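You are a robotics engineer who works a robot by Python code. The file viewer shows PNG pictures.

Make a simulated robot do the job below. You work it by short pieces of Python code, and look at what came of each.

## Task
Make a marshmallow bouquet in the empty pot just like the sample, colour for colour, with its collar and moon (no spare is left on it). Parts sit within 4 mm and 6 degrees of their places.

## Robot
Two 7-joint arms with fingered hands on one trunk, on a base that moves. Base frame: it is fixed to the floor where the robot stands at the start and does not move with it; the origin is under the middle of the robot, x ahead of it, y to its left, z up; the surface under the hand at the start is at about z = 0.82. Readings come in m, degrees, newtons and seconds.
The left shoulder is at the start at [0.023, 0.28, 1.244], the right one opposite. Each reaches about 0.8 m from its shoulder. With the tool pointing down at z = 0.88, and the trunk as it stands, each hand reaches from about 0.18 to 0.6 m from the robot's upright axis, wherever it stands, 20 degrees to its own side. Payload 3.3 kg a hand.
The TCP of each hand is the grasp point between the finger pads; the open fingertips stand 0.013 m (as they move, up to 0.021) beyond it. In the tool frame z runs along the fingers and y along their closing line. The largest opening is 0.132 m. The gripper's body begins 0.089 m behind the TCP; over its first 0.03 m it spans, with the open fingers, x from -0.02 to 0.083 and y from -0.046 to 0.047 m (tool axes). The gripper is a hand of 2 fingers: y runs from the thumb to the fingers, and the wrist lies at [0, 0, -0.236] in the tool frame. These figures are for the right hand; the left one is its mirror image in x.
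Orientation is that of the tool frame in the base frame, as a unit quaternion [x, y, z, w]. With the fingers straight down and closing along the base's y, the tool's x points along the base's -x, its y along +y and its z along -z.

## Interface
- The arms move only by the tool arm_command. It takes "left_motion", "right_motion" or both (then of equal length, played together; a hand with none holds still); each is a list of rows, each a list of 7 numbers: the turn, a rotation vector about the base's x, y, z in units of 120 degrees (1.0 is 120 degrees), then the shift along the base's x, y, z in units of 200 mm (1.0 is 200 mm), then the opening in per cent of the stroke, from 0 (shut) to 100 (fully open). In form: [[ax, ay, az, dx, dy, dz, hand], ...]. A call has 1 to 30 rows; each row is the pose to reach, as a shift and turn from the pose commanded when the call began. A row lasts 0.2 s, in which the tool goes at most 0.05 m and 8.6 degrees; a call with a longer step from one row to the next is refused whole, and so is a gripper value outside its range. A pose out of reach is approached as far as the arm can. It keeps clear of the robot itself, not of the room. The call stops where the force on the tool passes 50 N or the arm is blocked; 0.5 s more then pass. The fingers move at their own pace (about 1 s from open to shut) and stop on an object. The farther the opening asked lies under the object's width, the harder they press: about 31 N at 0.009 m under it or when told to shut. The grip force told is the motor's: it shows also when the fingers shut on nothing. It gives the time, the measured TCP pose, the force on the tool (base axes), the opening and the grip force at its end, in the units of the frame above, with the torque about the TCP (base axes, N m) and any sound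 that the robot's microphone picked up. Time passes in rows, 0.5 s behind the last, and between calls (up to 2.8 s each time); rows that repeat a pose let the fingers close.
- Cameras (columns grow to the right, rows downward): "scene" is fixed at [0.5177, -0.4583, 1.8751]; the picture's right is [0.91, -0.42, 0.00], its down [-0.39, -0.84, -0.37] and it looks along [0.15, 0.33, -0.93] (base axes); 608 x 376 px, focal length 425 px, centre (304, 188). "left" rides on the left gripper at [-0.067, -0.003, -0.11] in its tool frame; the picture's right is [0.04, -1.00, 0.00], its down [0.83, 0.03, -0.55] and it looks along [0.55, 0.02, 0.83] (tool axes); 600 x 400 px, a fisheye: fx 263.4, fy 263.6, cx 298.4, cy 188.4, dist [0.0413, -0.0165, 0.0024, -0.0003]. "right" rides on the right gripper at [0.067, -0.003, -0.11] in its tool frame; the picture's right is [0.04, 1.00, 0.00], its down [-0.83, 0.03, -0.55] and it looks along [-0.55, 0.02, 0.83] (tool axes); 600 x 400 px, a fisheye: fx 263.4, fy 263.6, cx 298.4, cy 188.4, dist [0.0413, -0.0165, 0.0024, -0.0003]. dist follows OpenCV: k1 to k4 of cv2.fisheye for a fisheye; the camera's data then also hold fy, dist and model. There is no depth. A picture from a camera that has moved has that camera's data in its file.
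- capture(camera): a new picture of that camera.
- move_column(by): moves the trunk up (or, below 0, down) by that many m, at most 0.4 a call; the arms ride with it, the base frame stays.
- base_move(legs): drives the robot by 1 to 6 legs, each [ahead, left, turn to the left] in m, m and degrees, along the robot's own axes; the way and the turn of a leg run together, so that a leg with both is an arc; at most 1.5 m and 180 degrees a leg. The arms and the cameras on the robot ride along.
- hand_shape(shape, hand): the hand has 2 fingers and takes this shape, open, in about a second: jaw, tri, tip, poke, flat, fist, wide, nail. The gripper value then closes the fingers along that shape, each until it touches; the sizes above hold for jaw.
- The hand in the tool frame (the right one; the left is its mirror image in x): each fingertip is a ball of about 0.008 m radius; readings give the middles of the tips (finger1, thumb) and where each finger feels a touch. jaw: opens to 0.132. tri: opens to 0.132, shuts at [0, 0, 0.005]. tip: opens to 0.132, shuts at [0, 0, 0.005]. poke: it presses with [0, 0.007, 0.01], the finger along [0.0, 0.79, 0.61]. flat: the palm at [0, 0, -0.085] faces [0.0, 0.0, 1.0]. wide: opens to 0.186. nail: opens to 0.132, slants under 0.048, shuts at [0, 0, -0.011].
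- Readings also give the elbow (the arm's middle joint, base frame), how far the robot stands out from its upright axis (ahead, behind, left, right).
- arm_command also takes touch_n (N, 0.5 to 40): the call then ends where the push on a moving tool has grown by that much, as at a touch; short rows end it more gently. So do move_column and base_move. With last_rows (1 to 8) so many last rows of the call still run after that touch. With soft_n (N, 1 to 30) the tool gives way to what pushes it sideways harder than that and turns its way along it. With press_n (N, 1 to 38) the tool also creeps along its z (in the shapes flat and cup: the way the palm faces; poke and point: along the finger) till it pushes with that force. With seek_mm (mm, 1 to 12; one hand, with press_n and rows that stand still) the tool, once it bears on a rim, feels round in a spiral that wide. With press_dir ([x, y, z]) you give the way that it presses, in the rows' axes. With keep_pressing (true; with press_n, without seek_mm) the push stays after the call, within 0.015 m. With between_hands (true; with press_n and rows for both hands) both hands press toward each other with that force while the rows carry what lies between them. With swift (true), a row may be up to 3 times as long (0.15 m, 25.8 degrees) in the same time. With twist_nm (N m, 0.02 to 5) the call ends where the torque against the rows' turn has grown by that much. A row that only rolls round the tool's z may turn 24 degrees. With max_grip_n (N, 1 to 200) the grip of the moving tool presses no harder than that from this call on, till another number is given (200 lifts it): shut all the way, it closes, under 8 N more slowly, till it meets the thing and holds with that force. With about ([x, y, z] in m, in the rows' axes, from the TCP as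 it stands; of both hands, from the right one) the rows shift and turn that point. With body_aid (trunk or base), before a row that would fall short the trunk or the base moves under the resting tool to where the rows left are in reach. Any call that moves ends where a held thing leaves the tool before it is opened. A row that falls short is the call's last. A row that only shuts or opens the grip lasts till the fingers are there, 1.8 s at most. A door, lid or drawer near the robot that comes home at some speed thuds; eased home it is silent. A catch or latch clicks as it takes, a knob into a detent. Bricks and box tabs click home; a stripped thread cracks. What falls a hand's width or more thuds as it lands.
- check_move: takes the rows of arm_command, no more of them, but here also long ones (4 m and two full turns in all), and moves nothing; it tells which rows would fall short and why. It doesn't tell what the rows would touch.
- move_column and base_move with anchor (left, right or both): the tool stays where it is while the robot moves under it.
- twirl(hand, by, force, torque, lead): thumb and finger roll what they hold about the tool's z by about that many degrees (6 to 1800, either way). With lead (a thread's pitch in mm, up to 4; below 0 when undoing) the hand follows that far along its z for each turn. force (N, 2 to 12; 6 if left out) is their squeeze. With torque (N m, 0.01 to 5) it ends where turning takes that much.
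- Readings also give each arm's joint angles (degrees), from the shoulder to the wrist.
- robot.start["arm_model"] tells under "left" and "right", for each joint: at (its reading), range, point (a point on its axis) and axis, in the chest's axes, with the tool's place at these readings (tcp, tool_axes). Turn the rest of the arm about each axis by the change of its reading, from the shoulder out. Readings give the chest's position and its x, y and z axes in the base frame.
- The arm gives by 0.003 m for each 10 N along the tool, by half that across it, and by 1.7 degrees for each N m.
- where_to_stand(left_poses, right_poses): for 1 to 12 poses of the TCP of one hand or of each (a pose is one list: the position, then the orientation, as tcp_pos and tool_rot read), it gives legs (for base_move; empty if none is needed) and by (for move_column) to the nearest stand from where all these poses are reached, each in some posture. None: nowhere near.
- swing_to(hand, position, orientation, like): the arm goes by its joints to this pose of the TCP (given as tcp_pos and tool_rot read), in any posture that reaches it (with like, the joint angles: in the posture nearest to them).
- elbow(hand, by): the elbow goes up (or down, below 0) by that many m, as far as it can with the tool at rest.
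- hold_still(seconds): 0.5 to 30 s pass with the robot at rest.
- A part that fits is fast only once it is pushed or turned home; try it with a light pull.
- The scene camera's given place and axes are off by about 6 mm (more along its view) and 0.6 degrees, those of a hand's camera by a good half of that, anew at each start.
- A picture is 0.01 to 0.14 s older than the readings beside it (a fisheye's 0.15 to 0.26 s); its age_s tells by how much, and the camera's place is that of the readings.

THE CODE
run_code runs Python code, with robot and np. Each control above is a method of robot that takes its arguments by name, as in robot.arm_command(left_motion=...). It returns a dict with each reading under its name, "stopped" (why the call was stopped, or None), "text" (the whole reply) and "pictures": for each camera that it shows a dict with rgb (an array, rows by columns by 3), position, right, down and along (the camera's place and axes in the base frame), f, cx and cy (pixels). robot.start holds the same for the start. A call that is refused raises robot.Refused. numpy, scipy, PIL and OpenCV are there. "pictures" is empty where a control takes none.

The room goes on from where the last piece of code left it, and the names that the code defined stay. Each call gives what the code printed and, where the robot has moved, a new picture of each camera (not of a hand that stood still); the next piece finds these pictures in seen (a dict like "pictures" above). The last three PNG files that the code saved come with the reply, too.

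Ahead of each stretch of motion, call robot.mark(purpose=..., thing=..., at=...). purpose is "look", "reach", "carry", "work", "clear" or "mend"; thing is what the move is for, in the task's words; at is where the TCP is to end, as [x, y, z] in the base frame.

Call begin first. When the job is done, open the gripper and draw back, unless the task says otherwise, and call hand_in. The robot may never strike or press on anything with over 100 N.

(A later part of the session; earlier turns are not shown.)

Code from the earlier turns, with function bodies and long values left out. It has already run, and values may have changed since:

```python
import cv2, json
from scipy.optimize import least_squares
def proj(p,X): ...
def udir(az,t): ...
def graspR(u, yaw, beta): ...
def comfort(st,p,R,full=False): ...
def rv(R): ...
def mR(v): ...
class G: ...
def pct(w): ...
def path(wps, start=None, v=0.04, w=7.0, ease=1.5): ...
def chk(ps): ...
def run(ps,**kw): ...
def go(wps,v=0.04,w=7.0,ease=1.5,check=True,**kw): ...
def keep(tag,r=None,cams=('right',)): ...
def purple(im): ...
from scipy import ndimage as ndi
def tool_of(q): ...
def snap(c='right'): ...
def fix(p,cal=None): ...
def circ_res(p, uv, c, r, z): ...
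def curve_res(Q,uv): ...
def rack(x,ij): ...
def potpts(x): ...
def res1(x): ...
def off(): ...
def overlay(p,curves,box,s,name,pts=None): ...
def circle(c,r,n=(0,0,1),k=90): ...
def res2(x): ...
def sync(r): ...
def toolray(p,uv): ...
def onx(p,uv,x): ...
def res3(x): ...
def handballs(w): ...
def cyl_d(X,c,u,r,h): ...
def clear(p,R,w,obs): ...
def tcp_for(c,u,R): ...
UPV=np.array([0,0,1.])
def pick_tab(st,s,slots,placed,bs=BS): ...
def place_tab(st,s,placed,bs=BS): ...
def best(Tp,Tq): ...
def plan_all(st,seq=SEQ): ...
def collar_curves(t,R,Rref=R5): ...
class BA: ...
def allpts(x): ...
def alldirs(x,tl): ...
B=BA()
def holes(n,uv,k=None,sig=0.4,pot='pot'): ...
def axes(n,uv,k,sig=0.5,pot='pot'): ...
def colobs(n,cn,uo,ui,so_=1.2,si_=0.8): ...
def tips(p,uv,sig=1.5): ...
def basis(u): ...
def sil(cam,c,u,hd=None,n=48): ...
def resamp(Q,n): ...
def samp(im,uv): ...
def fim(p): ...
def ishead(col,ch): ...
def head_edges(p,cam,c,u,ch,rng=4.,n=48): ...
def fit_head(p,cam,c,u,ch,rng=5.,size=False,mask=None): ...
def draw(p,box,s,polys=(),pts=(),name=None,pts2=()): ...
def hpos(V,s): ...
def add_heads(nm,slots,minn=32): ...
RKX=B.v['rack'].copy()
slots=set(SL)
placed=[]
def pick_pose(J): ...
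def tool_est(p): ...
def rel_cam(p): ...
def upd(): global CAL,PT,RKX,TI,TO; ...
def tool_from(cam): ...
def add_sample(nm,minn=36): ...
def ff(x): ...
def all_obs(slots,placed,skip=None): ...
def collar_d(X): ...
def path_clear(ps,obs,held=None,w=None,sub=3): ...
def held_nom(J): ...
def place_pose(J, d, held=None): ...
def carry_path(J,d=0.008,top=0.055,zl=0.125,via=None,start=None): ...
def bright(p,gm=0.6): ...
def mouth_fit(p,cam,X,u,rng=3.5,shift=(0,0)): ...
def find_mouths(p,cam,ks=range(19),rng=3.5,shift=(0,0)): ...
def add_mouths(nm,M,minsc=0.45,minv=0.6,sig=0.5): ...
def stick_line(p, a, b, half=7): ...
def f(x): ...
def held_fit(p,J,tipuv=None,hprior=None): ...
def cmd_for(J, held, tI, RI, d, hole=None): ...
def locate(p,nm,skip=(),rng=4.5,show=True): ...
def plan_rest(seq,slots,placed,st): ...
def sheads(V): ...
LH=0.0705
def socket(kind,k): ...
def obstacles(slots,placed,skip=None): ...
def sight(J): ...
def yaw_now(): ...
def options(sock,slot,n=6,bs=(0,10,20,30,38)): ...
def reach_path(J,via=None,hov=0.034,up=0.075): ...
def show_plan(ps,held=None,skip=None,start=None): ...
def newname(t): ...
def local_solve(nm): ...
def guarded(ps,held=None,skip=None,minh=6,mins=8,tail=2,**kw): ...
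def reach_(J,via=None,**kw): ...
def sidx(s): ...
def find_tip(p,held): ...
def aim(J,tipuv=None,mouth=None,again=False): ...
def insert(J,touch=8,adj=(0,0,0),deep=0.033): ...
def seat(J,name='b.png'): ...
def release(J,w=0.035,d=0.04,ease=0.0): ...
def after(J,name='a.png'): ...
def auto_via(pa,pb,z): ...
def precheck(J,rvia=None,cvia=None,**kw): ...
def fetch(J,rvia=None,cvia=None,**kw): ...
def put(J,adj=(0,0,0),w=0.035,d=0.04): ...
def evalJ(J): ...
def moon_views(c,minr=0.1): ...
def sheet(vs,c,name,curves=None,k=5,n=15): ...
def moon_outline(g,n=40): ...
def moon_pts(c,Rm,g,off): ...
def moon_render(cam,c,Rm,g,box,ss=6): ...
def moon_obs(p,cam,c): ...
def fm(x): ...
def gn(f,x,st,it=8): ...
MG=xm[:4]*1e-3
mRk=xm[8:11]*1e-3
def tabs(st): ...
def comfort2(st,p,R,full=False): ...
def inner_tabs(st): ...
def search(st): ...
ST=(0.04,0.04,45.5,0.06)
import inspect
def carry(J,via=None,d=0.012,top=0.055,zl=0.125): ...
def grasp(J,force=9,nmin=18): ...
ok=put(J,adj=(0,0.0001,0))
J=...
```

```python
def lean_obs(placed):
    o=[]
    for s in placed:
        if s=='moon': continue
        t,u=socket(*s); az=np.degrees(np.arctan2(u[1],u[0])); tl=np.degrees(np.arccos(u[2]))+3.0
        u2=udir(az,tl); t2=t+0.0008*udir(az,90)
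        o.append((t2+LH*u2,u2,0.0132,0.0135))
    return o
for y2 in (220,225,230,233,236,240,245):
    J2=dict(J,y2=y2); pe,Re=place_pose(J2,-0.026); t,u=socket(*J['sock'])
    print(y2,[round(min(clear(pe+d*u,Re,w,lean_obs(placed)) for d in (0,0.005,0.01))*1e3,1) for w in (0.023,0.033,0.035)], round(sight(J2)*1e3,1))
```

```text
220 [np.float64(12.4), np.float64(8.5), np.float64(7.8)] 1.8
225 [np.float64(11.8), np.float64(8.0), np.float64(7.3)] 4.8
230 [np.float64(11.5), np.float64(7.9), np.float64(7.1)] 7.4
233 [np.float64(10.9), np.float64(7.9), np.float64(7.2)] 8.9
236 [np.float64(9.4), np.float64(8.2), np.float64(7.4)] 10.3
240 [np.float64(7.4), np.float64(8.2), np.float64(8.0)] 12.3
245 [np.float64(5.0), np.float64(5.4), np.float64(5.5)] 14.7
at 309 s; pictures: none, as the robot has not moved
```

```python
J=dict(J,y1=220,y2=233,b=20)
fetch(J,rvia=[(0.3,[0.59,0.04,1.08])],cvia=[0.63,0.02,1.125],top=0.08)
```

```text
14 rows; hand [20, 28, 48, 74, 90, 99, 99, 99, 98, 70, 56, 38, 22, 18] 
20 rows; hand [54, 57, 56, 56, 61, 76, 95, 99, 99, 99, 99, 99, 99, 99, 99, 81, 63, 47, 34, 30] stick [52, 52, 52, 52, 57, 66, 70, 88, 99, 99, 99, 99, 67, 38, 24, 24, 24, 24, 13, 8]
22 every row is in reach
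14 rows; hand [20, 28, 48, 74, 90, 99, 99, 99, 98, 70, 56, 38, 22, 18] 
t 313.0 stop: None | p [ 0.8077 -0.183   0.9667] err mm [-0.5 -1.2  0.1] rot [-0.  -0.1  0.2] | F [0.2, -0.6, 0.7] open 0.0371 grip 0.0 q [96.3, 74.7, -120.6, 50.8, -50.2, 21.1, -9.5] {}
heads 2 target n 39 resid px [-0.03  0.05] tool-cmd [ 0.3 -0.9  1.1]
t 315.4 stop: None | p [ 0.8094 -0.1806  0.9316] err mm [1.3 0.1 1. ] rot [-0.  -0.1  0.2] | F [0.6, 0.0, -0.2] open 0.0215 grip 8.3 q [86.8, 72.4, -119.5, 48.1, -42.0, 23.8, -5.8] {}
touch [[-0.0011, 0.0128, 0.0047], [0.0005, -0.0133, 0.0042]]
20 rows; hand [52, 57, 55, 55, 60, 75, 93, 99, 99, 99, 99, 99, 99, 99, 99, 81, 63, 47, 34, 30] stick [53, 53, 52, 52, 56, 67, 70, 88, 99, 99, 99, 99, 67, 38, 24, 24, 24, 24, 13, 8]
t 320.4 stop: None | p [0.5654 0.14   1.0421] err mm [-0.2  0.2 -1.2] rot [-0.1  0.  -0.1] | F [0.2, 0.5, 0.1] open 0.0215 grip 9.0 q [109.5, 57.6, -113.3, 113.0, -57.3, -2.0, 49.2] {}
mouths [17] shift [-0.5   0.75]
held: head [ 0.8 -0.5  6. ] turn [ 1.1 -0. ] n 26 29
tip [298.15  72.68] 6.72
held: head [ 0.8 -0.5  6. ] turn [1.1 0. ] n 26 29
tool-cmd [-0.1 -1.   0.8] tip along 12.0 across(tool) [ 0.5 -2.  -0.2] mouth resid [-0.08  0.13]
at 320 s; pictures: scene, right, a.png
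```

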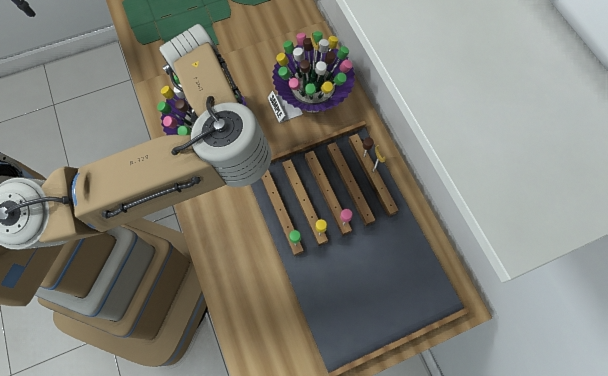

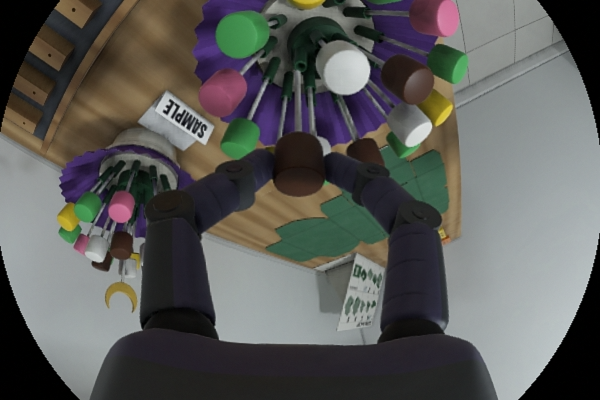

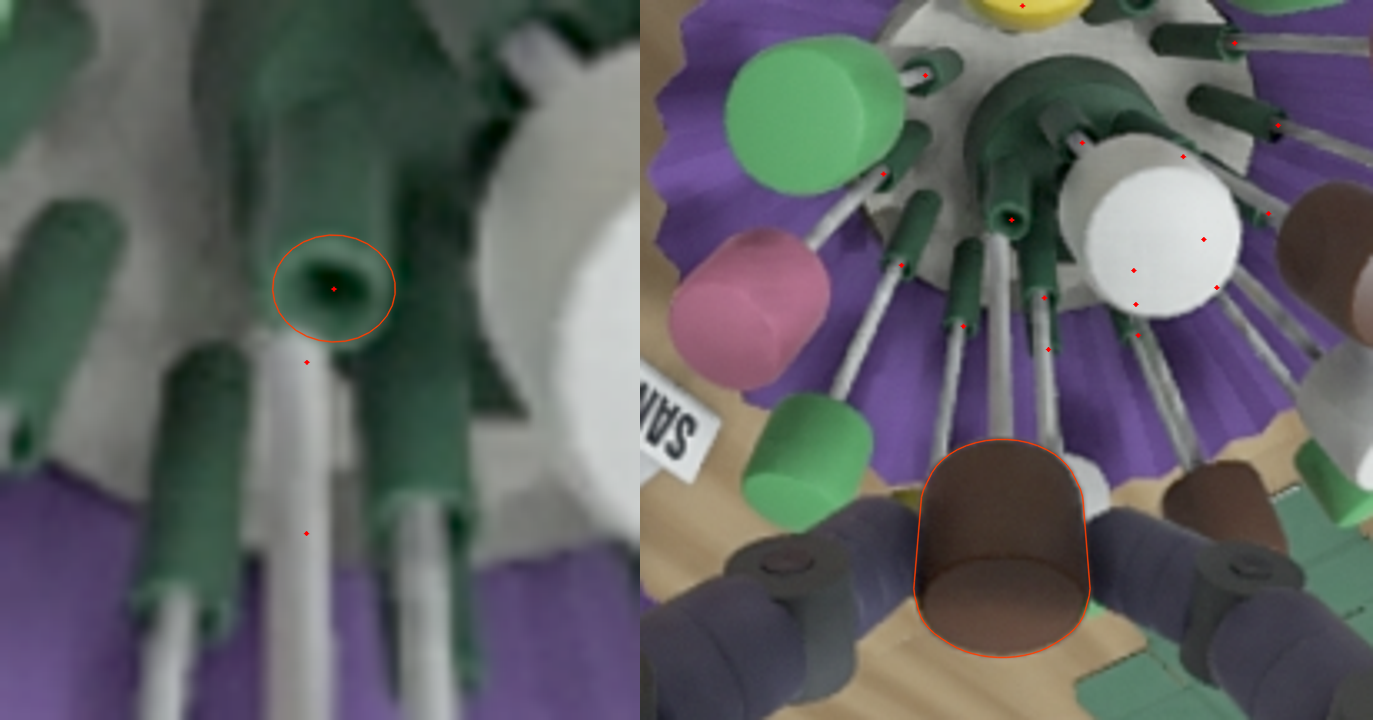

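```python
ok=put(J,adj=(0,0.0005,0),w=0.034)
```

```text
t 323.2 stop: stopped in row 10 (right hand): the force on the tool changed by as much as was asked; the commanded pose now lies on the row's line, as far along as the tool got | p [0.5599 0.1454 1.0056] err mm [0. 0. 0.] rot [0. 0. 0.] | F [0.6, -0.2, 0.9] open 0.0216 grip 8.9 q [102.9, 56.5, -113.9, 111.6, -51.7, -6.5, 47.1] {}
depth 25.3 F along 1.0 [[0.0002, 0.0122, 0.0047], [-0.0005, -0.0131, 0.0035]]
mouths [] shift [0. 0.]
head over mouth 70.3 across [0.3 1.5 0.2] slip [-0.2  0.3 -0.1]
t 325.2 stop: None | p [0.5664 0.1396 1.0437] err mm [ 1.  -0.5 -1.2] rot [ 0.  -0.1 -0. ] | F [0.8, 0.8, -0.2] open 0.0345 grip 0.1 q [108.2, 58.4, -111.4, 112.9, -57.7, -2.0, 48.5] {}
rests: outward 4.0 tangent 1.0 19
at 325 s; pictures: scene, right, b.png, a.png
```

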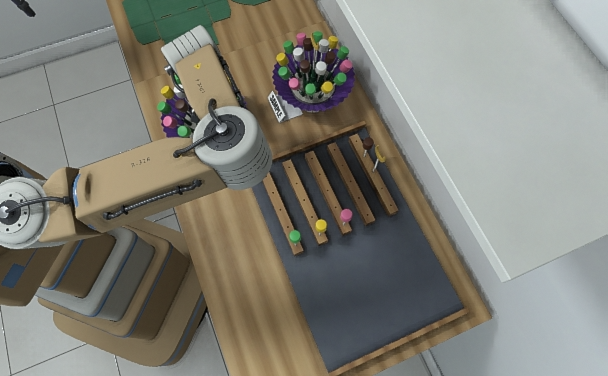

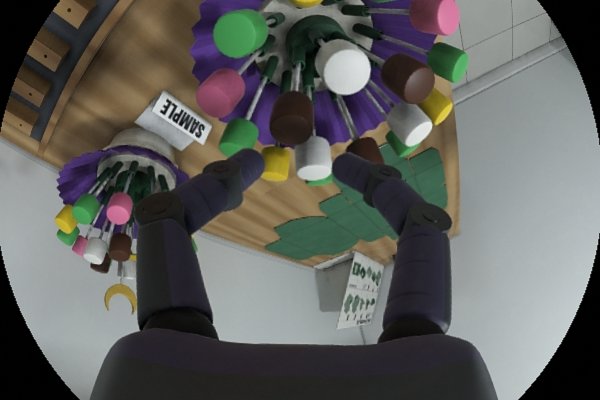

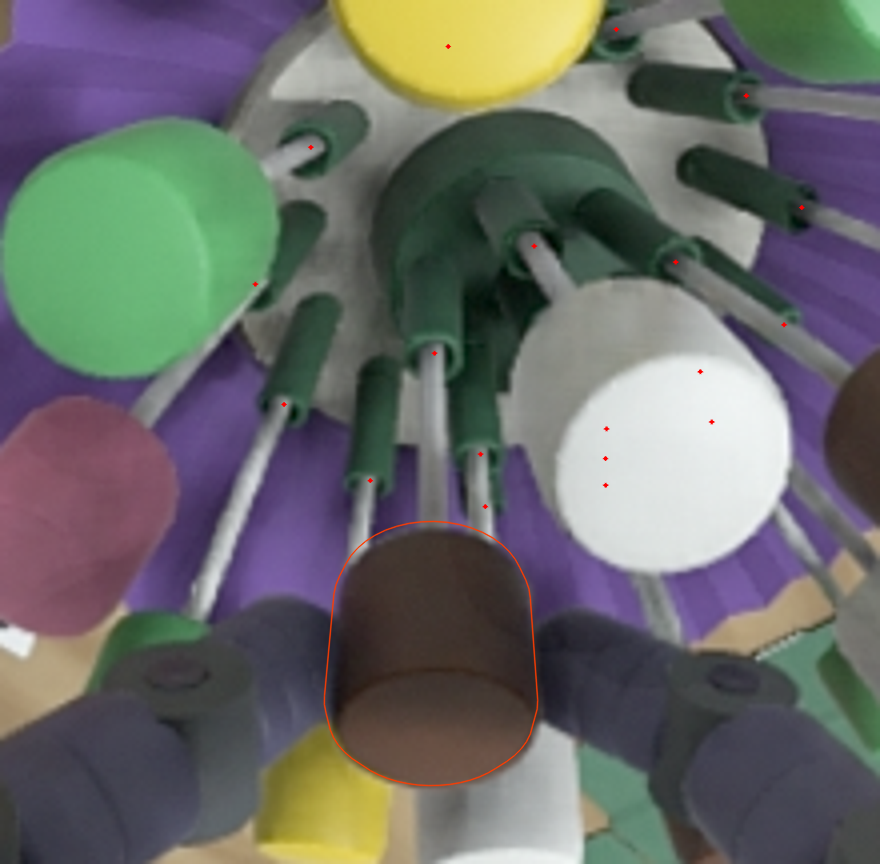

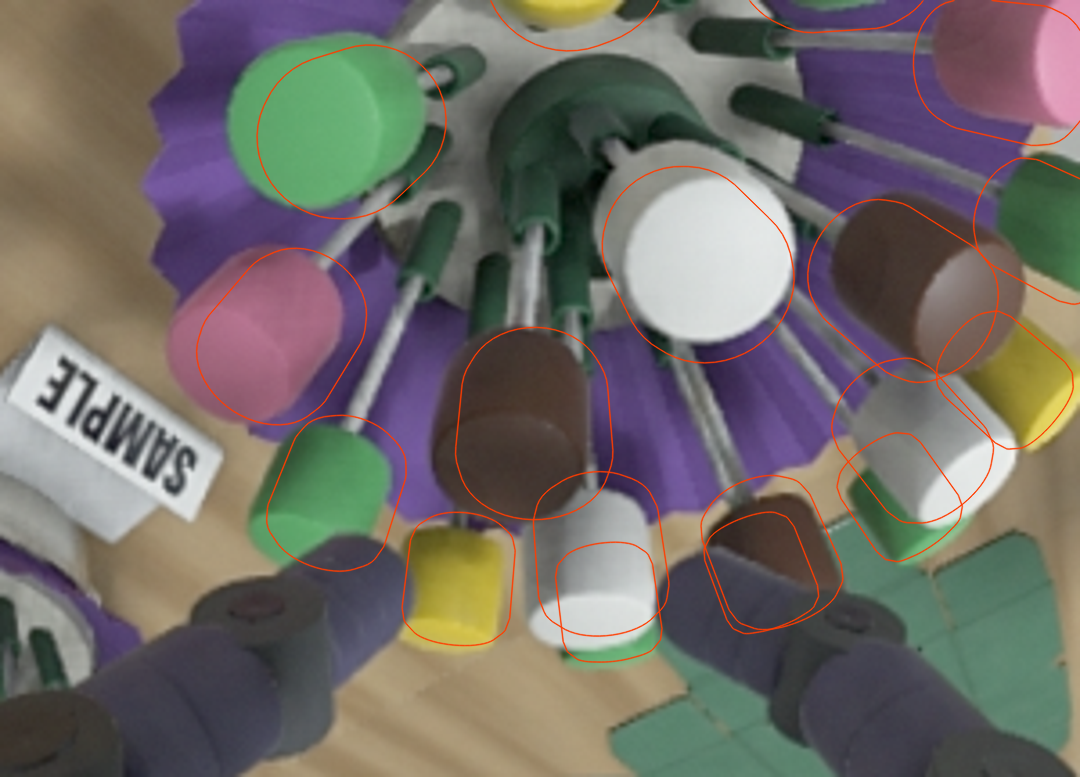

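```python
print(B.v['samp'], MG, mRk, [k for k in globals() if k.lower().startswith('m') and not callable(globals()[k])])
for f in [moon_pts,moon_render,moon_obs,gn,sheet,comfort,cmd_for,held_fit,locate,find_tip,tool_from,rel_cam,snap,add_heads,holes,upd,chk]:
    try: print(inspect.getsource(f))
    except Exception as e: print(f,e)
tC,uC=socket('c',0)
for b in (20,25,28,30,33,35,38):
    R1=graspR(UPV,178.6,b); R2=graspR(UPV,165.8,b); p1=mRk-0.005*R1[:,2]; p2=tC+[0,0,0.1035]-0.005*R2[:,2]
    print(b,[(round(m[0]),None if m[1] is None else m[1].tolist()) for m in (comfort(ST,p1,R1,True),comfort(ST,p1+[0,0,0.12],R1,True),comfort(ST,p2+[0,0,0.1],R2,True),comfort(ST,p2,R2,True))])
```

```text
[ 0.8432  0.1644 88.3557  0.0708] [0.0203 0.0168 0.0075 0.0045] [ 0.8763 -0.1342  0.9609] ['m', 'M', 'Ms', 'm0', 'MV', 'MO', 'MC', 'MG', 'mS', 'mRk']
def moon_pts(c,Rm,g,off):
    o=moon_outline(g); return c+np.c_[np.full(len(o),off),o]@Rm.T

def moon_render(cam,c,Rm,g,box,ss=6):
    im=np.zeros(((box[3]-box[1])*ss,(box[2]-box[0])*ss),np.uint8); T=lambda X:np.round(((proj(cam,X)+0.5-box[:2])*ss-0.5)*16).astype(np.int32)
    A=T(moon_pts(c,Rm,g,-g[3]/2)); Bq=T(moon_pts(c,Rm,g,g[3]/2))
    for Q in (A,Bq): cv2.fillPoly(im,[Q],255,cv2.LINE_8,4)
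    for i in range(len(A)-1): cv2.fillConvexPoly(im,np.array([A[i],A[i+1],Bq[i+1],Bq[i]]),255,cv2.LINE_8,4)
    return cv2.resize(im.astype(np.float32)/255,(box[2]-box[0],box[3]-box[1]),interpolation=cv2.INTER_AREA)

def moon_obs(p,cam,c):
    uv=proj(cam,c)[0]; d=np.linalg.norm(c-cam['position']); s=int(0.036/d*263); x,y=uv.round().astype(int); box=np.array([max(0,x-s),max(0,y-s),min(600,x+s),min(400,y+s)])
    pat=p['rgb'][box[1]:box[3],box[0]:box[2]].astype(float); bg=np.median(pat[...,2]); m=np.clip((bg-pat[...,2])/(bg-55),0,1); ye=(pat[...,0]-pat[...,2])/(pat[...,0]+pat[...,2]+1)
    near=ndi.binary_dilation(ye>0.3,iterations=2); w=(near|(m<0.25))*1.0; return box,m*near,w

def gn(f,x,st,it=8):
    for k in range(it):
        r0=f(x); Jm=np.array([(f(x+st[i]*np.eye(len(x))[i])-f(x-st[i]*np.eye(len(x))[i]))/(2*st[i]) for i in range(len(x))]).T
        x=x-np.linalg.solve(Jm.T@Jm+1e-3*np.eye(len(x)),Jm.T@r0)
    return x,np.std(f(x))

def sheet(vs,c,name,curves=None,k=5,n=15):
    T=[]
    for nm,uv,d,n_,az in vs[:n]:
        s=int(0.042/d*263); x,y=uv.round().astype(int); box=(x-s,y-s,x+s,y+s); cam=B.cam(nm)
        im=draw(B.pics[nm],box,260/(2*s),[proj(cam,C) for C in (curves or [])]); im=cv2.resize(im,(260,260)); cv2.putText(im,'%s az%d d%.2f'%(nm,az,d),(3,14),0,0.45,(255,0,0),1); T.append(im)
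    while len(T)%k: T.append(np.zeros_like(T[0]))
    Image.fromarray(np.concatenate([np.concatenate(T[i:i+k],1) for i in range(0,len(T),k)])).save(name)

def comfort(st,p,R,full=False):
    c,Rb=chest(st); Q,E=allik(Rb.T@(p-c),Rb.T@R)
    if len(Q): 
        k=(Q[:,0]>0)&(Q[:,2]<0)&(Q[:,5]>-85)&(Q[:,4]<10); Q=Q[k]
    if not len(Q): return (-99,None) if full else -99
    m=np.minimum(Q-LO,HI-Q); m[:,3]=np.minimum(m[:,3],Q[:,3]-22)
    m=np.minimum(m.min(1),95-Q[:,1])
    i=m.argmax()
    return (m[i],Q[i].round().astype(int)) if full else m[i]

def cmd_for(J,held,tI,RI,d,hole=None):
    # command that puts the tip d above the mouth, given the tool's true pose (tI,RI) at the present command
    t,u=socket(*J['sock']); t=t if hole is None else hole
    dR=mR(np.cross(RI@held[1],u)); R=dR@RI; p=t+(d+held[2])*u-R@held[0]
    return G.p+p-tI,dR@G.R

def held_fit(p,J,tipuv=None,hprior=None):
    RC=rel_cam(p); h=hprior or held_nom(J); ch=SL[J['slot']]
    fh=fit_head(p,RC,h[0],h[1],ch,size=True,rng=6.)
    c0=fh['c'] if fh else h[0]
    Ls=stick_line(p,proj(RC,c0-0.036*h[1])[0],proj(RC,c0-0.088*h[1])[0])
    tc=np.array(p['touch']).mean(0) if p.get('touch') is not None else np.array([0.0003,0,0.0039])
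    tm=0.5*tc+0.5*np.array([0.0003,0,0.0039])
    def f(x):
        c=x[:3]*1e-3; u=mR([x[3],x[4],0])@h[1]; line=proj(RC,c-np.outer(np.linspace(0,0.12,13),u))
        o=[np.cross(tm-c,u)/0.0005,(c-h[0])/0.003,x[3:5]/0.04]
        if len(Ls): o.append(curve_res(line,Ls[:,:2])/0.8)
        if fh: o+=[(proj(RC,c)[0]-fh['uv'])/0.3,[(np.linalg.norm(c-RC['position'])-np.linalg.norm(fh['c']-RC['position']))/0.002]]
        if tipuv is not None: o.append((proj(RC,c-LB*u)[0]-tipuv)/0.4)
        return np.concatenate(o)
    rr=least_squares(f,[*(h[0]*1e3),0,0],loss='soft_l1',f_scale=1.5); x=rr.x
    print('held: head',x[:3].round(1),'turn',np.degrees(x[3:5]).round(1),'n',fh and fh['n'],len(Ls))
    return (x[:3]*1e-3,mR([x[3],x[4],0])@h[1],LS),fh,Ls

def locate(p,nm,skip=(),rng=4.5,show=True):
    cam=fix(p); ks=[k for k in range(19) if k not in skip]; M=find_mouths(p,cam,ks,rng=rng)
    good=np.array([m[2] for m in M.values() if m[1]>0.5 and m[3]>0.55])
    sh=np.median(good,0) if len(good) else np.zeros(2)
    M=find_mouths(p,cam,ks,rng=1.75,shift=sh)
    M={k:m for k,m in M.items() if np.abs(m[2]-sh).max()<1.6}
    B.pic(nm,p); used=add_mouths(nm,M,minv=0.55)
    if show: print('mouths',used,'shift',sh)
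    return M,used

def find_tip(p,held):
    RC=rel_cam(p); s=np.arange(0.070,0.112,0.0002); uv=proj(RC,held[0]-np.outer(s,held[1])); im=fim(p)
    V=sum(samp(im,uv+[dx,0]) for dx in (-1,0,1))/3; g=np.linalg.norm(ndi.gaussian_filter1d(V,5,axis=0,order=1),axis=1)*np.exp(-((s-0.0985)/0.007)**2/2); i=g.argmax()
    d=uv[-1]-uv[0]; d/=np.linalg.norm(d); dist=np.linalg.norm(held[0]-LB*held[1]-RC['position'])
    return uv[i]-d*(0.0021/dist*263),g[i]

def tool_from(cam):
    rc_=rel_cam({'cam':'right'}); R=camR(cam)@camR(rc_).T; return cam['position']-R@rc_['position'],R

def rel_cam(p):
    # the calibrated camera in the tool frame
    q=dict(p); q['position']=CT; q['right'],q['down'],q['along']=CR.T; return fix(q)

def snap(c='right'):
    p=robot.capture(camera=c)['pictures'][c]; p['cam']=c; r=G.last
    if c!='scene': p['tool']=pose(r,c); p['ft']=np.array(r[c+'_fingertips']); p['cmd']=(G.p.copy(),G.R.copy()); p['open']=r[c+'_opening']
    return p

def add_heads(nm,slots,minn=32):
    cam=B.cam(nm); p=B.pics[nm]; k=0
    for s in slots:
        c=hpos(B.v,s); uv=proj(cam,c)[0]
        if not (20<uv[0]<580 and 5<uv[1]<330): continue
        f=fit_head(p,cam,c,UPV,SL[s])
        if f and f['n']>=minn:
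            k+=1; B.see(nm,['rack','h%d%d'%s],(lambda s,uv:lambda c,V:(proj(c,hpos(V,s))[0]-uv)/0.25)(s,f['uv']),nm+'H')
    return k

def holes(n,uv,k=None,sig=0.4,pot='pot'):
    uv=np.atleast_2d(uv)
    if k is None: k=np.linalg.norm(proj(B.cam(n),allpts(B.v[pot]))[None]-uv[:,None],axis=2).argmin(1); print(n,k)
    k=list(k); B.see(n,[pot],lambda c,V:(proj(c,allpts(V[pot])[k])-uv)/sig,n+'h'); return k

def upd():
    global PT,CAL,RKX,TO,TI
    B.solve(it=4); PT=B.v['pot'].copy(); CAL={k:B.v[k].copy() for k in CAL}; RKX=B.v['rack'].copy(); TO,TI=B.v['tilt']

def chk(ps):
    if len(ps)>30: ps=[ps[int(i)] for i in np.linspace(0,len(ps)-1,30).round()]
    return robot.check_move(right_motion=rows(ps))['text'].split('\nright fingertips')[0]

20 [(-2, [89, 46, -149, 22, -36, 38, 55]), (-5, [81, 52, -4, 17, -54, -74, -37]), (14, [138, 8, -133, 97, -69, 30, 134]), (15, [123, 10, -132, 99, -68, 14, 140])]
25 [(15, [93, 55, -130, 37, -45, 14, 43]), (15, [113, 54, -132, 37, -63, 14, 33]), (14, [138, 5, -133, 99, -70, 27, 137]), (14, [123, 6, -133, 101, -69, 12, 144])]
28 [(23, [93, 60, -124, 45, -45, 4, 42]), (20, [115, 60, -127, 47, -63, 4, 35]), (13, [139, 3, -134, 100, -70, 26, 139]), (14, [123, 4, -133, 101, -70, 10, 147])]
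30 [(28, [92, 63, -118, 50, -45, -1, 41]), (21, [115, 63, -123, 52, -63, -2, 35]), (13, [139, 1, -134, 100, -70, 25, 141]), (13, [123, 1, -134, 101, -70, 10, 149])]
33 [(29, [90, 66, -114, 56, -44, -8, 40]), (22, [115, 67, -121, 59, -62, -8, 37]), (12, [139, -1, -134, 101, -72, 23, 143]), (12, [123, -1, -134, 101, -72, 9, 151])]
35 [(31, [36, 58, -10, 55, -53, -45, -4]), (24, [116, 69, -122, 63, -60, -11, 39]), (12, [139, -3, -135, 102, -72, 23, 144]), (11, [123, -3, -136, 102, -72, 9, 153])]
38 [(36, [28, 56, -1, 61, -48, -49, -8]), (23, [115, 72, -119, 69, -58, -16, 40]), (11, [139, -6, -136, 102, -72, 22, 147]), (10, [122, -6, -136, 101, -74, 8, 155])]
at 325 s; pictures: none, as the robot has not moved
```

```python
BM=29; R1=graspR(UPV,178.6,BM); R2=graspR(UPV,165.8,BM); pM=mRk-0.005*R1[:,2]; gM=pct(0.055); pC=tC+[0,0,0.1035]-0.005*R2[:,2]
print(R1.round(3), pM, pC)
def mid(f,Ra,Rb): return mR(f*rv(Rb@Ra.T))@Ra
ps=path([([0.62,0.07,1.085],mid(0.2,G.R,R1),pct(0.04),0.06),(pM+[-0.02,0.015,0.085],R1,gM,0.04),(pM+[0,0,0.04],R1,gM,0,0.022)],v=0.044,w=7.5)
show_plan(ps)
LM=0.131
hM=(np.array([0,0,0.005]),R1.T@UPV,LM)
def moon_carry(start,d=0.012,R2=R2):
    p0,R0,g0=start; pe=tC+[0,0,LM+d]-R2@hM[0]
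    return path([(p0+[0,0,0.04],R0,0,0,0.015),(p0+[0,0,0.13],R0,0,0.04,0.032),([0.66,0.03,1.175],mid(0.7,R0,R2),0,0.08),(pe+[0,0,0.08],R2,0,0.03),(pe,R2,0,0,0.018)],start=start,v=0.038,w=7)
st=(pM,R1,0); b=moon_carry(st); c=path_clear((st,b),all_obs(slots,placed+['moon']),hM); print(len(b),c.tolist())
print(chk(ps[1::2]+[ps[-1],st]+b[1::2]+[b[-1],(pC,R2,0),(pC+[0,0,0.05],R2,0)]))
```

```text
[[-0.874  0.024  0.485]
 [ 0.021  1.    -0.012]
 [-0.485  0.    -0.875]] [ 0.8738 -0.1341  0.9653] [0.5298 0.1743 1.0594]
13 rows; hand [24, 34, 57, 85, 99, 99, 99, 99, 74, 55, 39, 27, 21] 
23 [[21, 28, 40, 57, 84, 99, 99, 99, 99, 99, 99, 99, 99, 99, 99, 99, 99, 99, 99, 99, 94, 78, 72], [29, 33, 37, 37, 37, 33, 33, 47, 72, 99, 99, 99, 99, 84, 64, 43, 28, 24, 28, 28, 26, 15, 9]]
every row is in reach
at 325 s; pictures: scene
```

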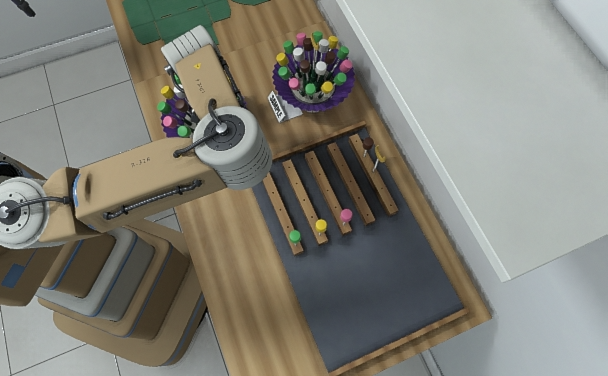

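```python
robot.mark(purpose='reach',thing='moon',at=pM.tolist())
guarded(ps)
p=snap(); nm=newname('M'); B.pic(nm,p); print(add_heads(nm,slots,minn=20)); upd(); cam=B.cam(nm); t,Rt=tool_from(cam); print(nm,'tool-cmd',((t-G.p)*1e3).round(1))
def Rmoon(h,tx=0,ty=0): 
    n=udir(h,90); return mR(np.radians([tx,ty,0]))@np.c_[n,np.cross(UPV,n),UPV]
Rm=Rmoon(-1.4); m=proj(cam,mRk)[0]; print(m)
M1=(p,nm)
draw(bright(p,0.8),(int(m[0])-70,max(0,int(m[1])-110),int(m[0])+70,int(m[1])+50),6,[proj(cam,moon_pts(mRk,Rm,MG,o)) for o in (-0.00225,0.00225)]+[proj(cam,mRk-np.outer(np.linspace(0.02,0.1,9),UPV))],[],'a.png')
draw(p,(int(m[0])-70,max(0,int(m[1])-110),int(m[0])+70,int(m[1])+50),6,[],[],'b.png')
```

```text
13 rows; hand [24, 34, 57, 85, 99, 99, 99, 99, 74, 55, 39, 27, 21] 
t 328.7 stop: None | p [ 0.8732 -0.1342  1.0048] err mm [-0.6 -0.1 -0.5] rot [ 0.4 -0.1 -0. ] | F [0.4, -0.1, 0.6] open 0.0541 grip 0.0 q [99.4, 63.4, -120.5, 51.5, -51.3, -1.0, 39.7] {}
1
M83 tool-cmd [-0.1 -0.4  0.4]
[300.8732 109.4592]
at 329 s; pictures: scene, right, a.png, b.png
```

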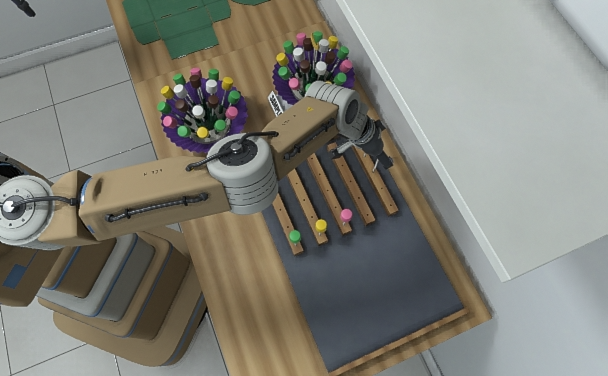

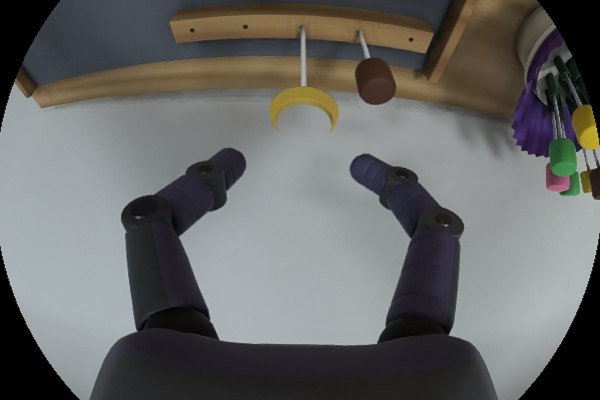

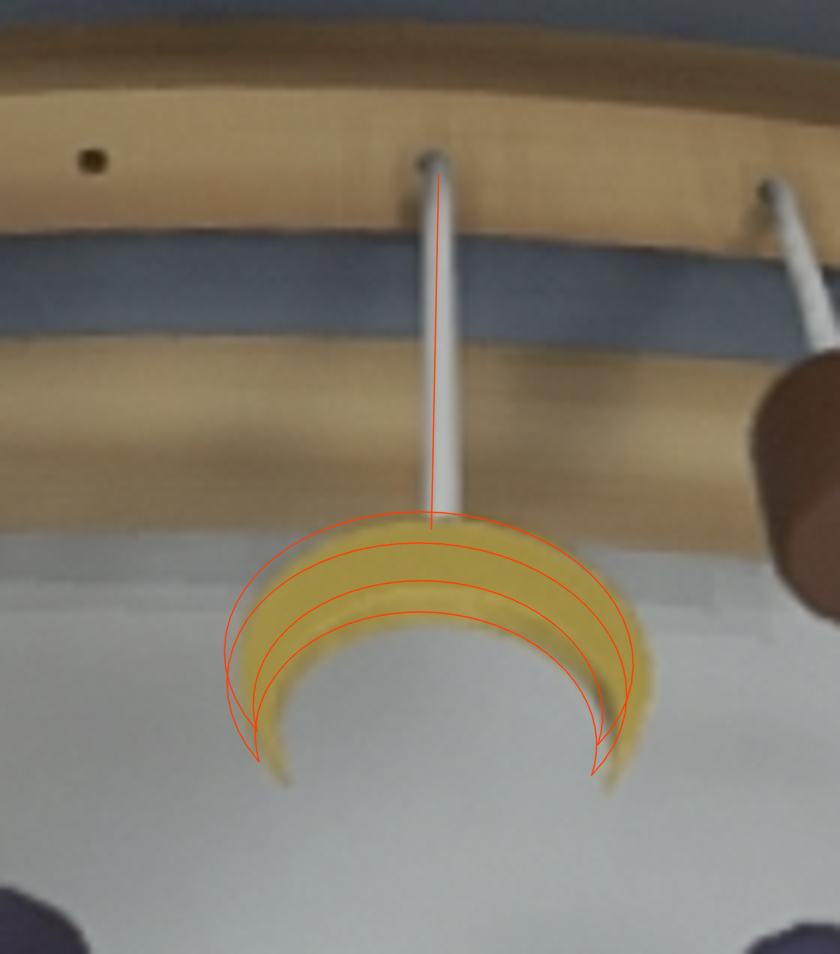

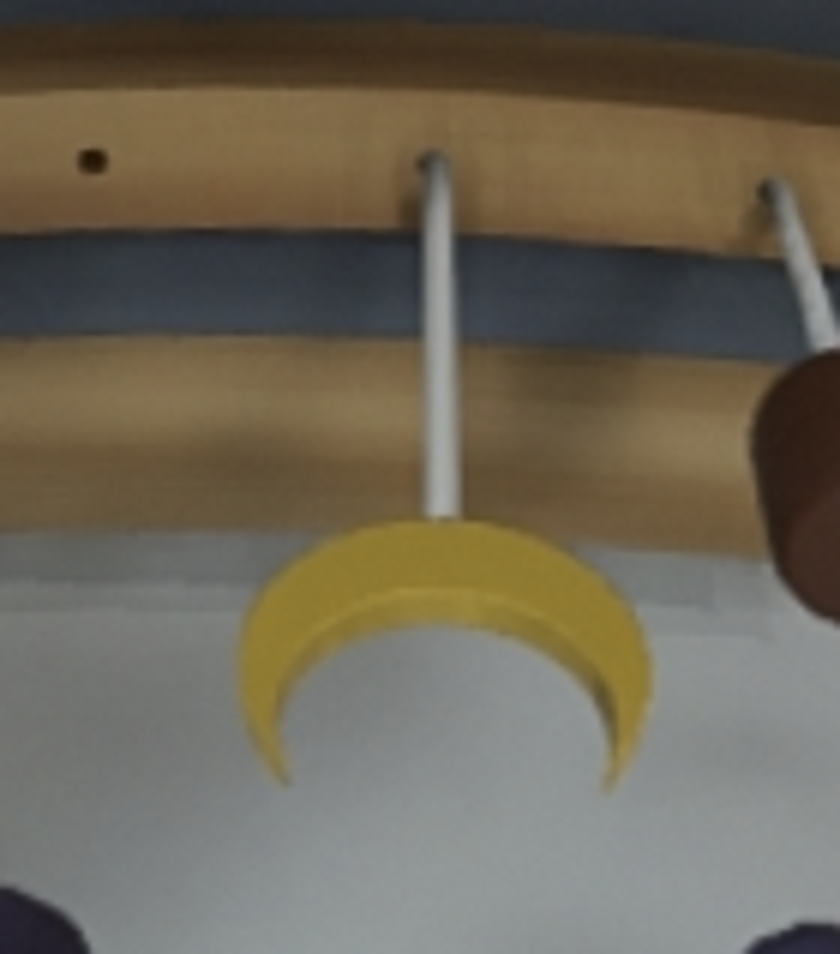

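```python
def moon_sil(cam,c,Rm,g,n=60):
    # silhouette points (uv, outward normal in the picture)
    o=moon_outline(g,n); F=[proj(cam,c+np.c_[np.full(len(o),s*g[3]/2),o]@Rm.T) for s in (-1,1)]
    return F
def moon_edges(p,cam,c,Rm,g,rng=4.,keep=None):
    uv=proj(cam,c)[0]; box=np.array([int(uv[0])-70,int(uv[1])-70,int(uv[0])+70,int(uv[1])+70])
    mk=moon_render(cam,c,Rm,g,box); C=max(cv2.findContours((cv2.resize(mk,None,fx=4,fy=4,interpolation=cv2.INTER_CUBIC)>0.5).astype(np.uint8),cv2.RETR_EXTERNAL,cv2.CHAIN_APPROX_NONE)[0],key=len)[:,0].astype(float)
    C=(C+0.5)/4-0.5+box[:2]; C=ndi.gaussian_filter1d(C,3,axis=0,mode='wrap'); T=np.roll(C,-3,0)-np.roll(C,3,0); T/=np.linalg.norm(T,axis=1)[:,None]; N=np.c_[-T[:,1],T[:,0]]
    im=fim(p); Y=((im[...,0]+im[...,1])/2-im[...,2])[...,None]; s=np.arange(-rng,rng+.01,0.125); E=[]
    sgn=np.sign(np.mean(samp(mk[...,None],C-1.5*N-box[:2])-samp(mk[...,None],C+1.5*N-box[:2]))); N=N*sgn
    for q,n_ in zip(C[::5],N[::5]):
        V=samp(im[...,2:3],q+s[:,None]*n_)[:,0]; gr=ndi.gaussian_filter1d(V,3,order=1)*8; i=gr.argmax()
        if 2<i<len(s)-3 and gr[i]>5 and samp(Y,(q+(s[i]-1.5)*n_)[None])[0,0]>35: E.append([*(q+s[i]*n_),*n_])
    E=np.array(E)
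    return E if keep is None else E[keep(E)]
def moon_res(cam,c,Rm,g,E):
    F=moon_sil(cam,c,Rm,g); sg=np.sign(cv2.contourArea(F[0].astype(np.float32),True))
    return np.minimum(*[-sg*curve_res(np.r_[f,f[:1]],E[:,:2]) for f in F])
p,nm=M1; cam=B.cam(nm)
x=np.r_[mRk*1e3+[0.5,1.8,0],-1.4,0,0,np.array(MG)*1e3]
un=lambda x:(x[:3]*1e-3,Rmoon(x[3],x[4],x[5]),x[6:10]*1e-3)
for rg in (4,2,1.5):
    E=moon_edges(p,cam,*un(x),rng=rg)
    f=lambda y:np.r_[moon_res(cam,*un(y),E)/0.3,(y[2]-mRk[2]*1e3)/0.5,(y[3]+1.4)/5,y[4:6]/1.0,(y[6:]-np.array(MG)*1e3)/[0.5,1,1,1]]
    rr=least_squares(f,x,loss='soft_l1'); x=rr.x; print(len(E),x.round(2),np.std(rr.fun[:len(E)])*0.3)
xM=x.copy(); c,Rm,g=un(x)
draw(bright(p,0.8),(int(m[0])-70,max(0,int(m[1])-110),int(m[0])+70,int(m[1])+50),6,moon_sil(cam,c,Rm,g)+[proj(cam,c-np.outer(np.linspace(0.02,0.105,9),Rm[:,2]))],E[:,:2],'a.png')
print(rack(RKX,[(4,2)]))
```

```text
151 [ 877.44 -132.49  960.98   -1.66   -1.18    0.27   20.55   16.58    7.42    5.57] 0.5079164752112167
153 [ 877.48 -132.5   960.94   -1.79   -1.42    0.77   20.56   16.54    7.52    5.42] 0.32896028714115405
153 [ 877.41 -132.49  960.97   -1.73   -1.36    0.83   20.57   16.53    7.58    5.34] 0.29193151802435047
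[[ 0.8768 -0.1323  0.9269]]
at 329 s; pictures: a.png
```

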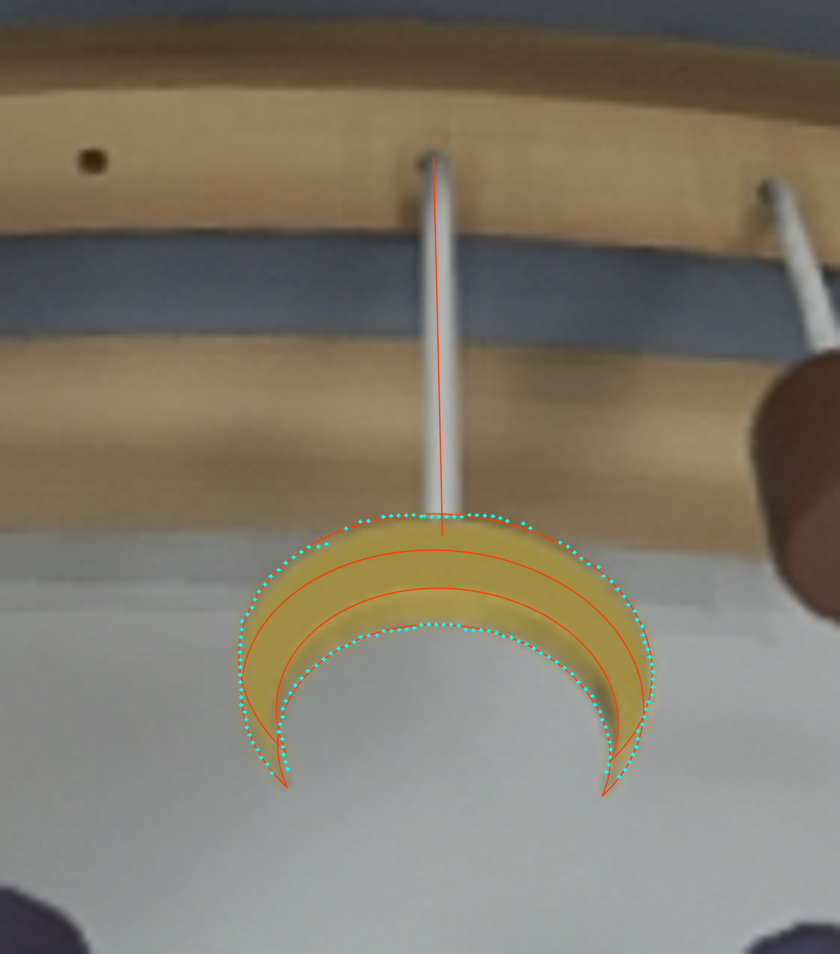

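```python
r=G.last; print(r['right_fingertips'], r['right_opening']); print(r['text'][-900:])
for l in G.log[-60:]:
    if 0.03<l['right_opening']<0.07: print(round(l['right_opening'],4),l['right_fingertips'])
```

```text
[[0.0002, 0.0356, 0.0044], [0.0004, -0.0354, 0.0041]] 0.0541
gertips: [[-0.0005, 0.0745, 0.0048], [-0.0004, -0.0752, 0.0044]]
left_joint angles: [120.9, 14.8, -111.1, 78.9, -83.8, 31.2, -119.7]
left_elbow: [-0.0019, 0.4643, 1.4474]
right_tcp_pos: [0.8732, -0.1342, 1.0048]
right_tool_rot: [0.013, 0.968, 0.0, 0.251]
right_contact_force: [0.4, -0.1, 0.6]
right_wrist_torque: [0.0, 0.02, -0.04]
right_opening: 0.0541
right_gripper_force: 0.0
right_shape: jaw
right_fingertips: [[0.0002, 0.0356, 0.0044], [0.0004, -0.0354, 0.0041]]
right_joint angles: [99.4, 63.4, -120.5, 51.5, -51.3, -1.0, 39.7]
right_elbow: [0.5367, -0.2103, 1.3147]
right joints allow a turn about the tool's z of: [150.0, -220.0]
trunk travel left (down, up): [-0.591, 0.169]
robot x, y, heading: [0.0399, 0.0393, 45.5]
stands out: [0.531, 0.3, 0.398, 0.755]
chest position: [0.0457, 0.0423, 1.3072]
chest axes: [[0.7018, 0.7123, -0.0098], [-0.7123, 0.7019, 0.0019], [0.0083, 0.0056, 0.9999]]
0.0363 [[0.0001, 0.026, 0.0048], [-0.0001, -0.0263, 0.0039]]
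0.0401 [[-0.0006, 0.0268, 0.0049], [-0.0001, -0.0277, 0.0043]]
0.0352 [[-0.0005, 0.0257, 0.0049], [0.0004, -0.0255, 0.0049]]
0.0392 [[-0.0001, 0.0281, 0.0046], [-0.0001, -0.0276, 0.0051]]
0.0358 [[0.0004, 0.0257, 0.0054], [0.0001, -0.0244, 0.0043]]
0.0402 [[-0.0002, 0.0268, 0.0054], [0.0003, -0.0278, 0.0043]]
0.0351 [[0.0003, 0.0247, 0.0043], [0.0007, -0.0268, 0.0054]]
0.0398 [[0.0, 0.0261, 0.0051], [-0.0005, -0.0287, 0.0045]]
0.0354 [[-0.0002, 0.0248, 0.0049], [0.0, -0.0255, 0.0044]]
0.0387 [[-0.0001, 0.0273, 0.005], [0.0003, -0.028, 0.0055]]
0.0358 [[0.0004, 0.0256, 0.0055], [-0.0003, -0.0252, 0.0048]]
0.0389 [[0.0005, 0.0278, 0.0048], [-0.0004, -0.0279, 0.0041]]
0.0389 [[0.0005, 0.0278, 0.0048], [-0.0004, -0.0279, 0.0041]]
0.0346 [[0.0, 0.0256, 0.005], [0.0002, -0.0262, 0.005]]
0.038 [[0.0005, 0.0271, 0.0045], [0.0, -0.0284, 0.0041]]
0.0352 [[0.0007, 0.0264, 0.0052], [0.0, -0.0256, 0.0042]]
0.0385 [[-0.0004, 0.027, 0.0064], [-0.0005, -0.0279, 0.0055]]
0.0357 [[0.0005, 0.0254, 0.0051], [0.0, -0.0261, 0.0043]]
0.0382 [[0.0004, 0.0267, 0.0049], [0.0004, -0.0281, 0.0045]]
0.0369 [[-0.0001, 0.026, 0.0049], [0.0002, -0.0256, 0.0036]]
0.0398 [[0.0002, 0.0271, 0.0051], [0.0002, -0.0274, 0.0036]]
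0.0355 [[-0.0006, 0.026, 0.005], [0.0005, -0.0257, 0.0038]]
0.0371 [[0.0005, 0.0271, 0.0047], [0.0005, -0.0272, 0.005]]
0.0345 [[0.0002, 0.0246, 0.0046], [-0.0003, -0.0262, 0.0038]]
0.0541 [[0.0002, 0.0356, 0.0044], [0.0004, -0.0354, 0.0041]]
at 329 s; pictures: none, as the robot has not moved
```

```python
c,Rm,g=un(xM); t,Rt=tool_from(B.cam(M1[1])); TIPC=np.array([0,-0.0002,0.0047])
Rw=graspR(UPV,178.3,BM); dR=Rw@Rt.T; print(np.degrees(rv(dR)))
tg=G.p+(c-Rw@TIPC)-t; Rg=dR@G.R
ps=path([(np.r_[tg[:2],G.p[2]-0.014],Rg,G.g,0.008),(tg,Rg,G.g)],v=0.013); print(len(ps),tg-G.p)
r=run(ps)
p=snap(); nm=newname('M'); B.pic(nm,p); print(add_heads(nm,slots,minn=20)); upd(); M2=(p,nm); RC=rel_cam(p); t,Rt=tool_from(B.cam(nm))
# moon in the tool frame
c0=Rt.T@(c-t); Rm0=Rt.T@Rm; print('predicted in tool',(c0*1e3).round(1))
def fit_moon_tool(p,c0,Rm0,g,rngs=(4,2,1.5),keep=None,sp=(2,2,2)):
    RC=rel_cam(p); y=np.zeros(6); U=lambda y:(c0+y[:3]*1e-3,mR(np.radians(y[3:]))@Rm0,g)
    for rg in rngs:
        E=moon_edges(p,RC,*U(y),rng=rg,keep=keep)
        rr=least_squares(lambda y:np.r_[moon_res(RC,*U(y),E)/0.3,y[:3]/np.array(sp),y[3:]/3],y,loss='soft_l1'); y=rr.x
    print(len(E),y.round(2),'rms',(np.std(rr.fun[:len(E)])*0.3).round(2)); return U(y),E
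(c1,Rm1,_),E=fit_moon_tool(p,c0,Rm0,g); print('moon in tool',(c1*1e3).round(1))
m=proj(RC,c1)[0]; ft=p['ft']
draw(bright(p,0.7),(int(m[0])-90,int(m[1])-80,int(m[0])+90,int(m[1])+60),5,moon_sil(RC,c1,Rm1,g)+[proj(RC,np.linspace(ft[0],ft[1],9))],E[:,:2],'a.png',proj(RC,ft))
```

```text
[-0.2616  0.193  -0.216 ]
5 [ 0.0014  0.0023 -0.0406]
t 330.2 stop: None | p [ 0.8759 -0.1323  0.9641] err mm [ 0.7 -0.5 -0.6] rot [0.2 0.2 0.1] | F [0.0, -0.1, -0.8] open 0.0541 grip 0.0 q [91.0, 60.1, -119.6, 46.3, -45.7, 1.3, 41.2] {}
1
predicted in tool [ 0.6 -0.6  4.6]
180 [-0.3   0.48  1.7  -0.18 -2.74 -0.09] rms 0.25
moon in tool [ 0.3 -0.1  6.3]
at 330 s; pictures: scene, right, a.png
```

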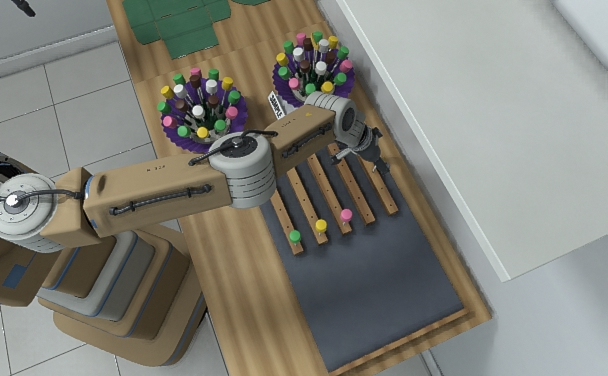

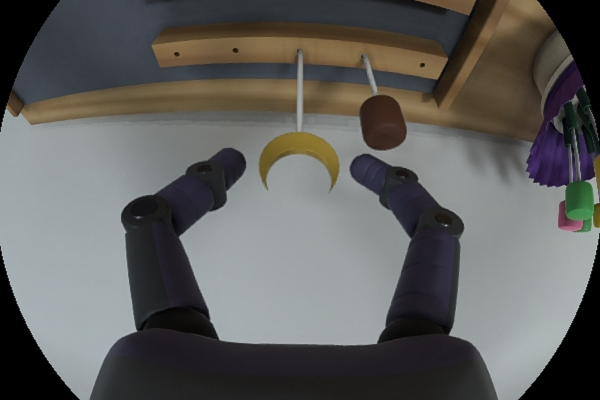

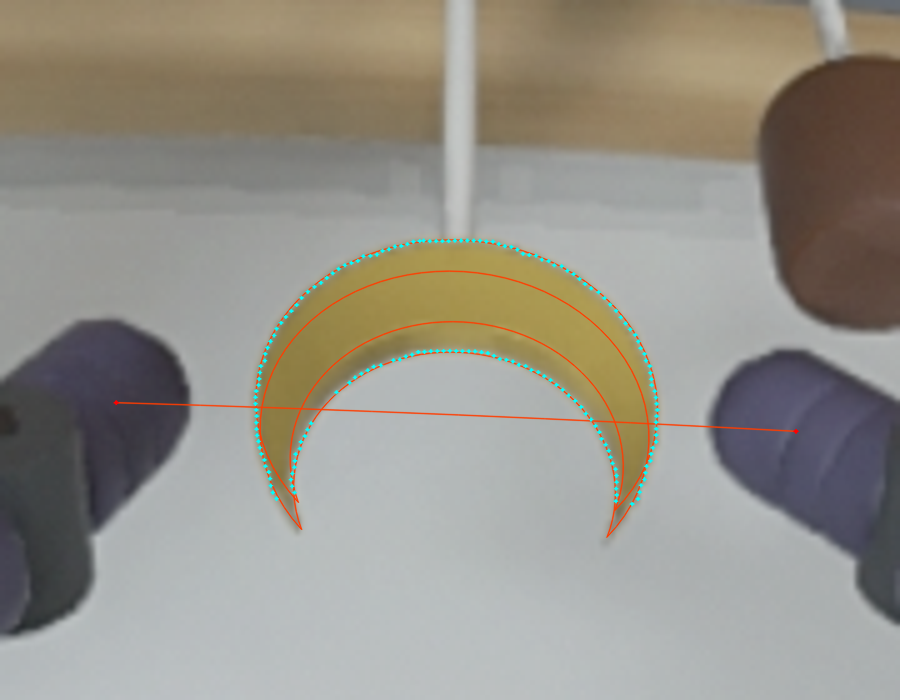

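```python
tg=G.p+[0.0002,0,-0.0015]
r=run([(tg,G.R,pct(0.050)),(tg,G.R,0)],max_grip_n=7); print(r.get('right_touch'),r['right_fingertips'])
p=snap(); M3=p; RC=rel_cam(p)
(c2,Rm2,_),E=fit_moon_tool(p,np.array([0,-0.0002,0.0047]),Rm0,g,keep=lambda E:np.abs(E[:,2])<0.8); print('moon in tool',(c2*1e3).round(1))
m=proj(RC,c2)[0]; ft=p['ft']
draw(bright(p,0.7),(int(m[0])-90,int(m[1])-120,int(m[0])+90,int(m[1])+60),5,moon_sil(RC,c2,Rm2,g)+[proj(RC,np.linspace(ft[0],ft[1],9)),proj(RC,c2-np.outer(np.linspace(0.02,0.105,9),Rm2[:,2]))],E[:,:2],'a.png',proj(RC,ft))
```

```text
t 331.6 stop: None | p [ 0.878  -0.1316  0.9611] err mm [ 2.6  0.2 -2.1] rot [0.2 0.2 0.1] | F [0.0, 0.3, 0.7] open 0.0367 grip 6.8 q [90.5, 59.8, -119.5, 45.8, -45.3, 1.6, 41.2] {}
[[0.0005, 0.0209, 0.0033], [-0.0004, -0.0207, 0.0042]] [[-0.0004, 0.0259, 0.0051], [-0.0004, -0.0261, 0.0053]]
92 [-1.72 -0.24  1.93 -0.39 -2.17  0.31] rms 0.16
moon in tool [-1.7 -0.4  6.6]
at 332 s; pictures: scene, right, a.png
```

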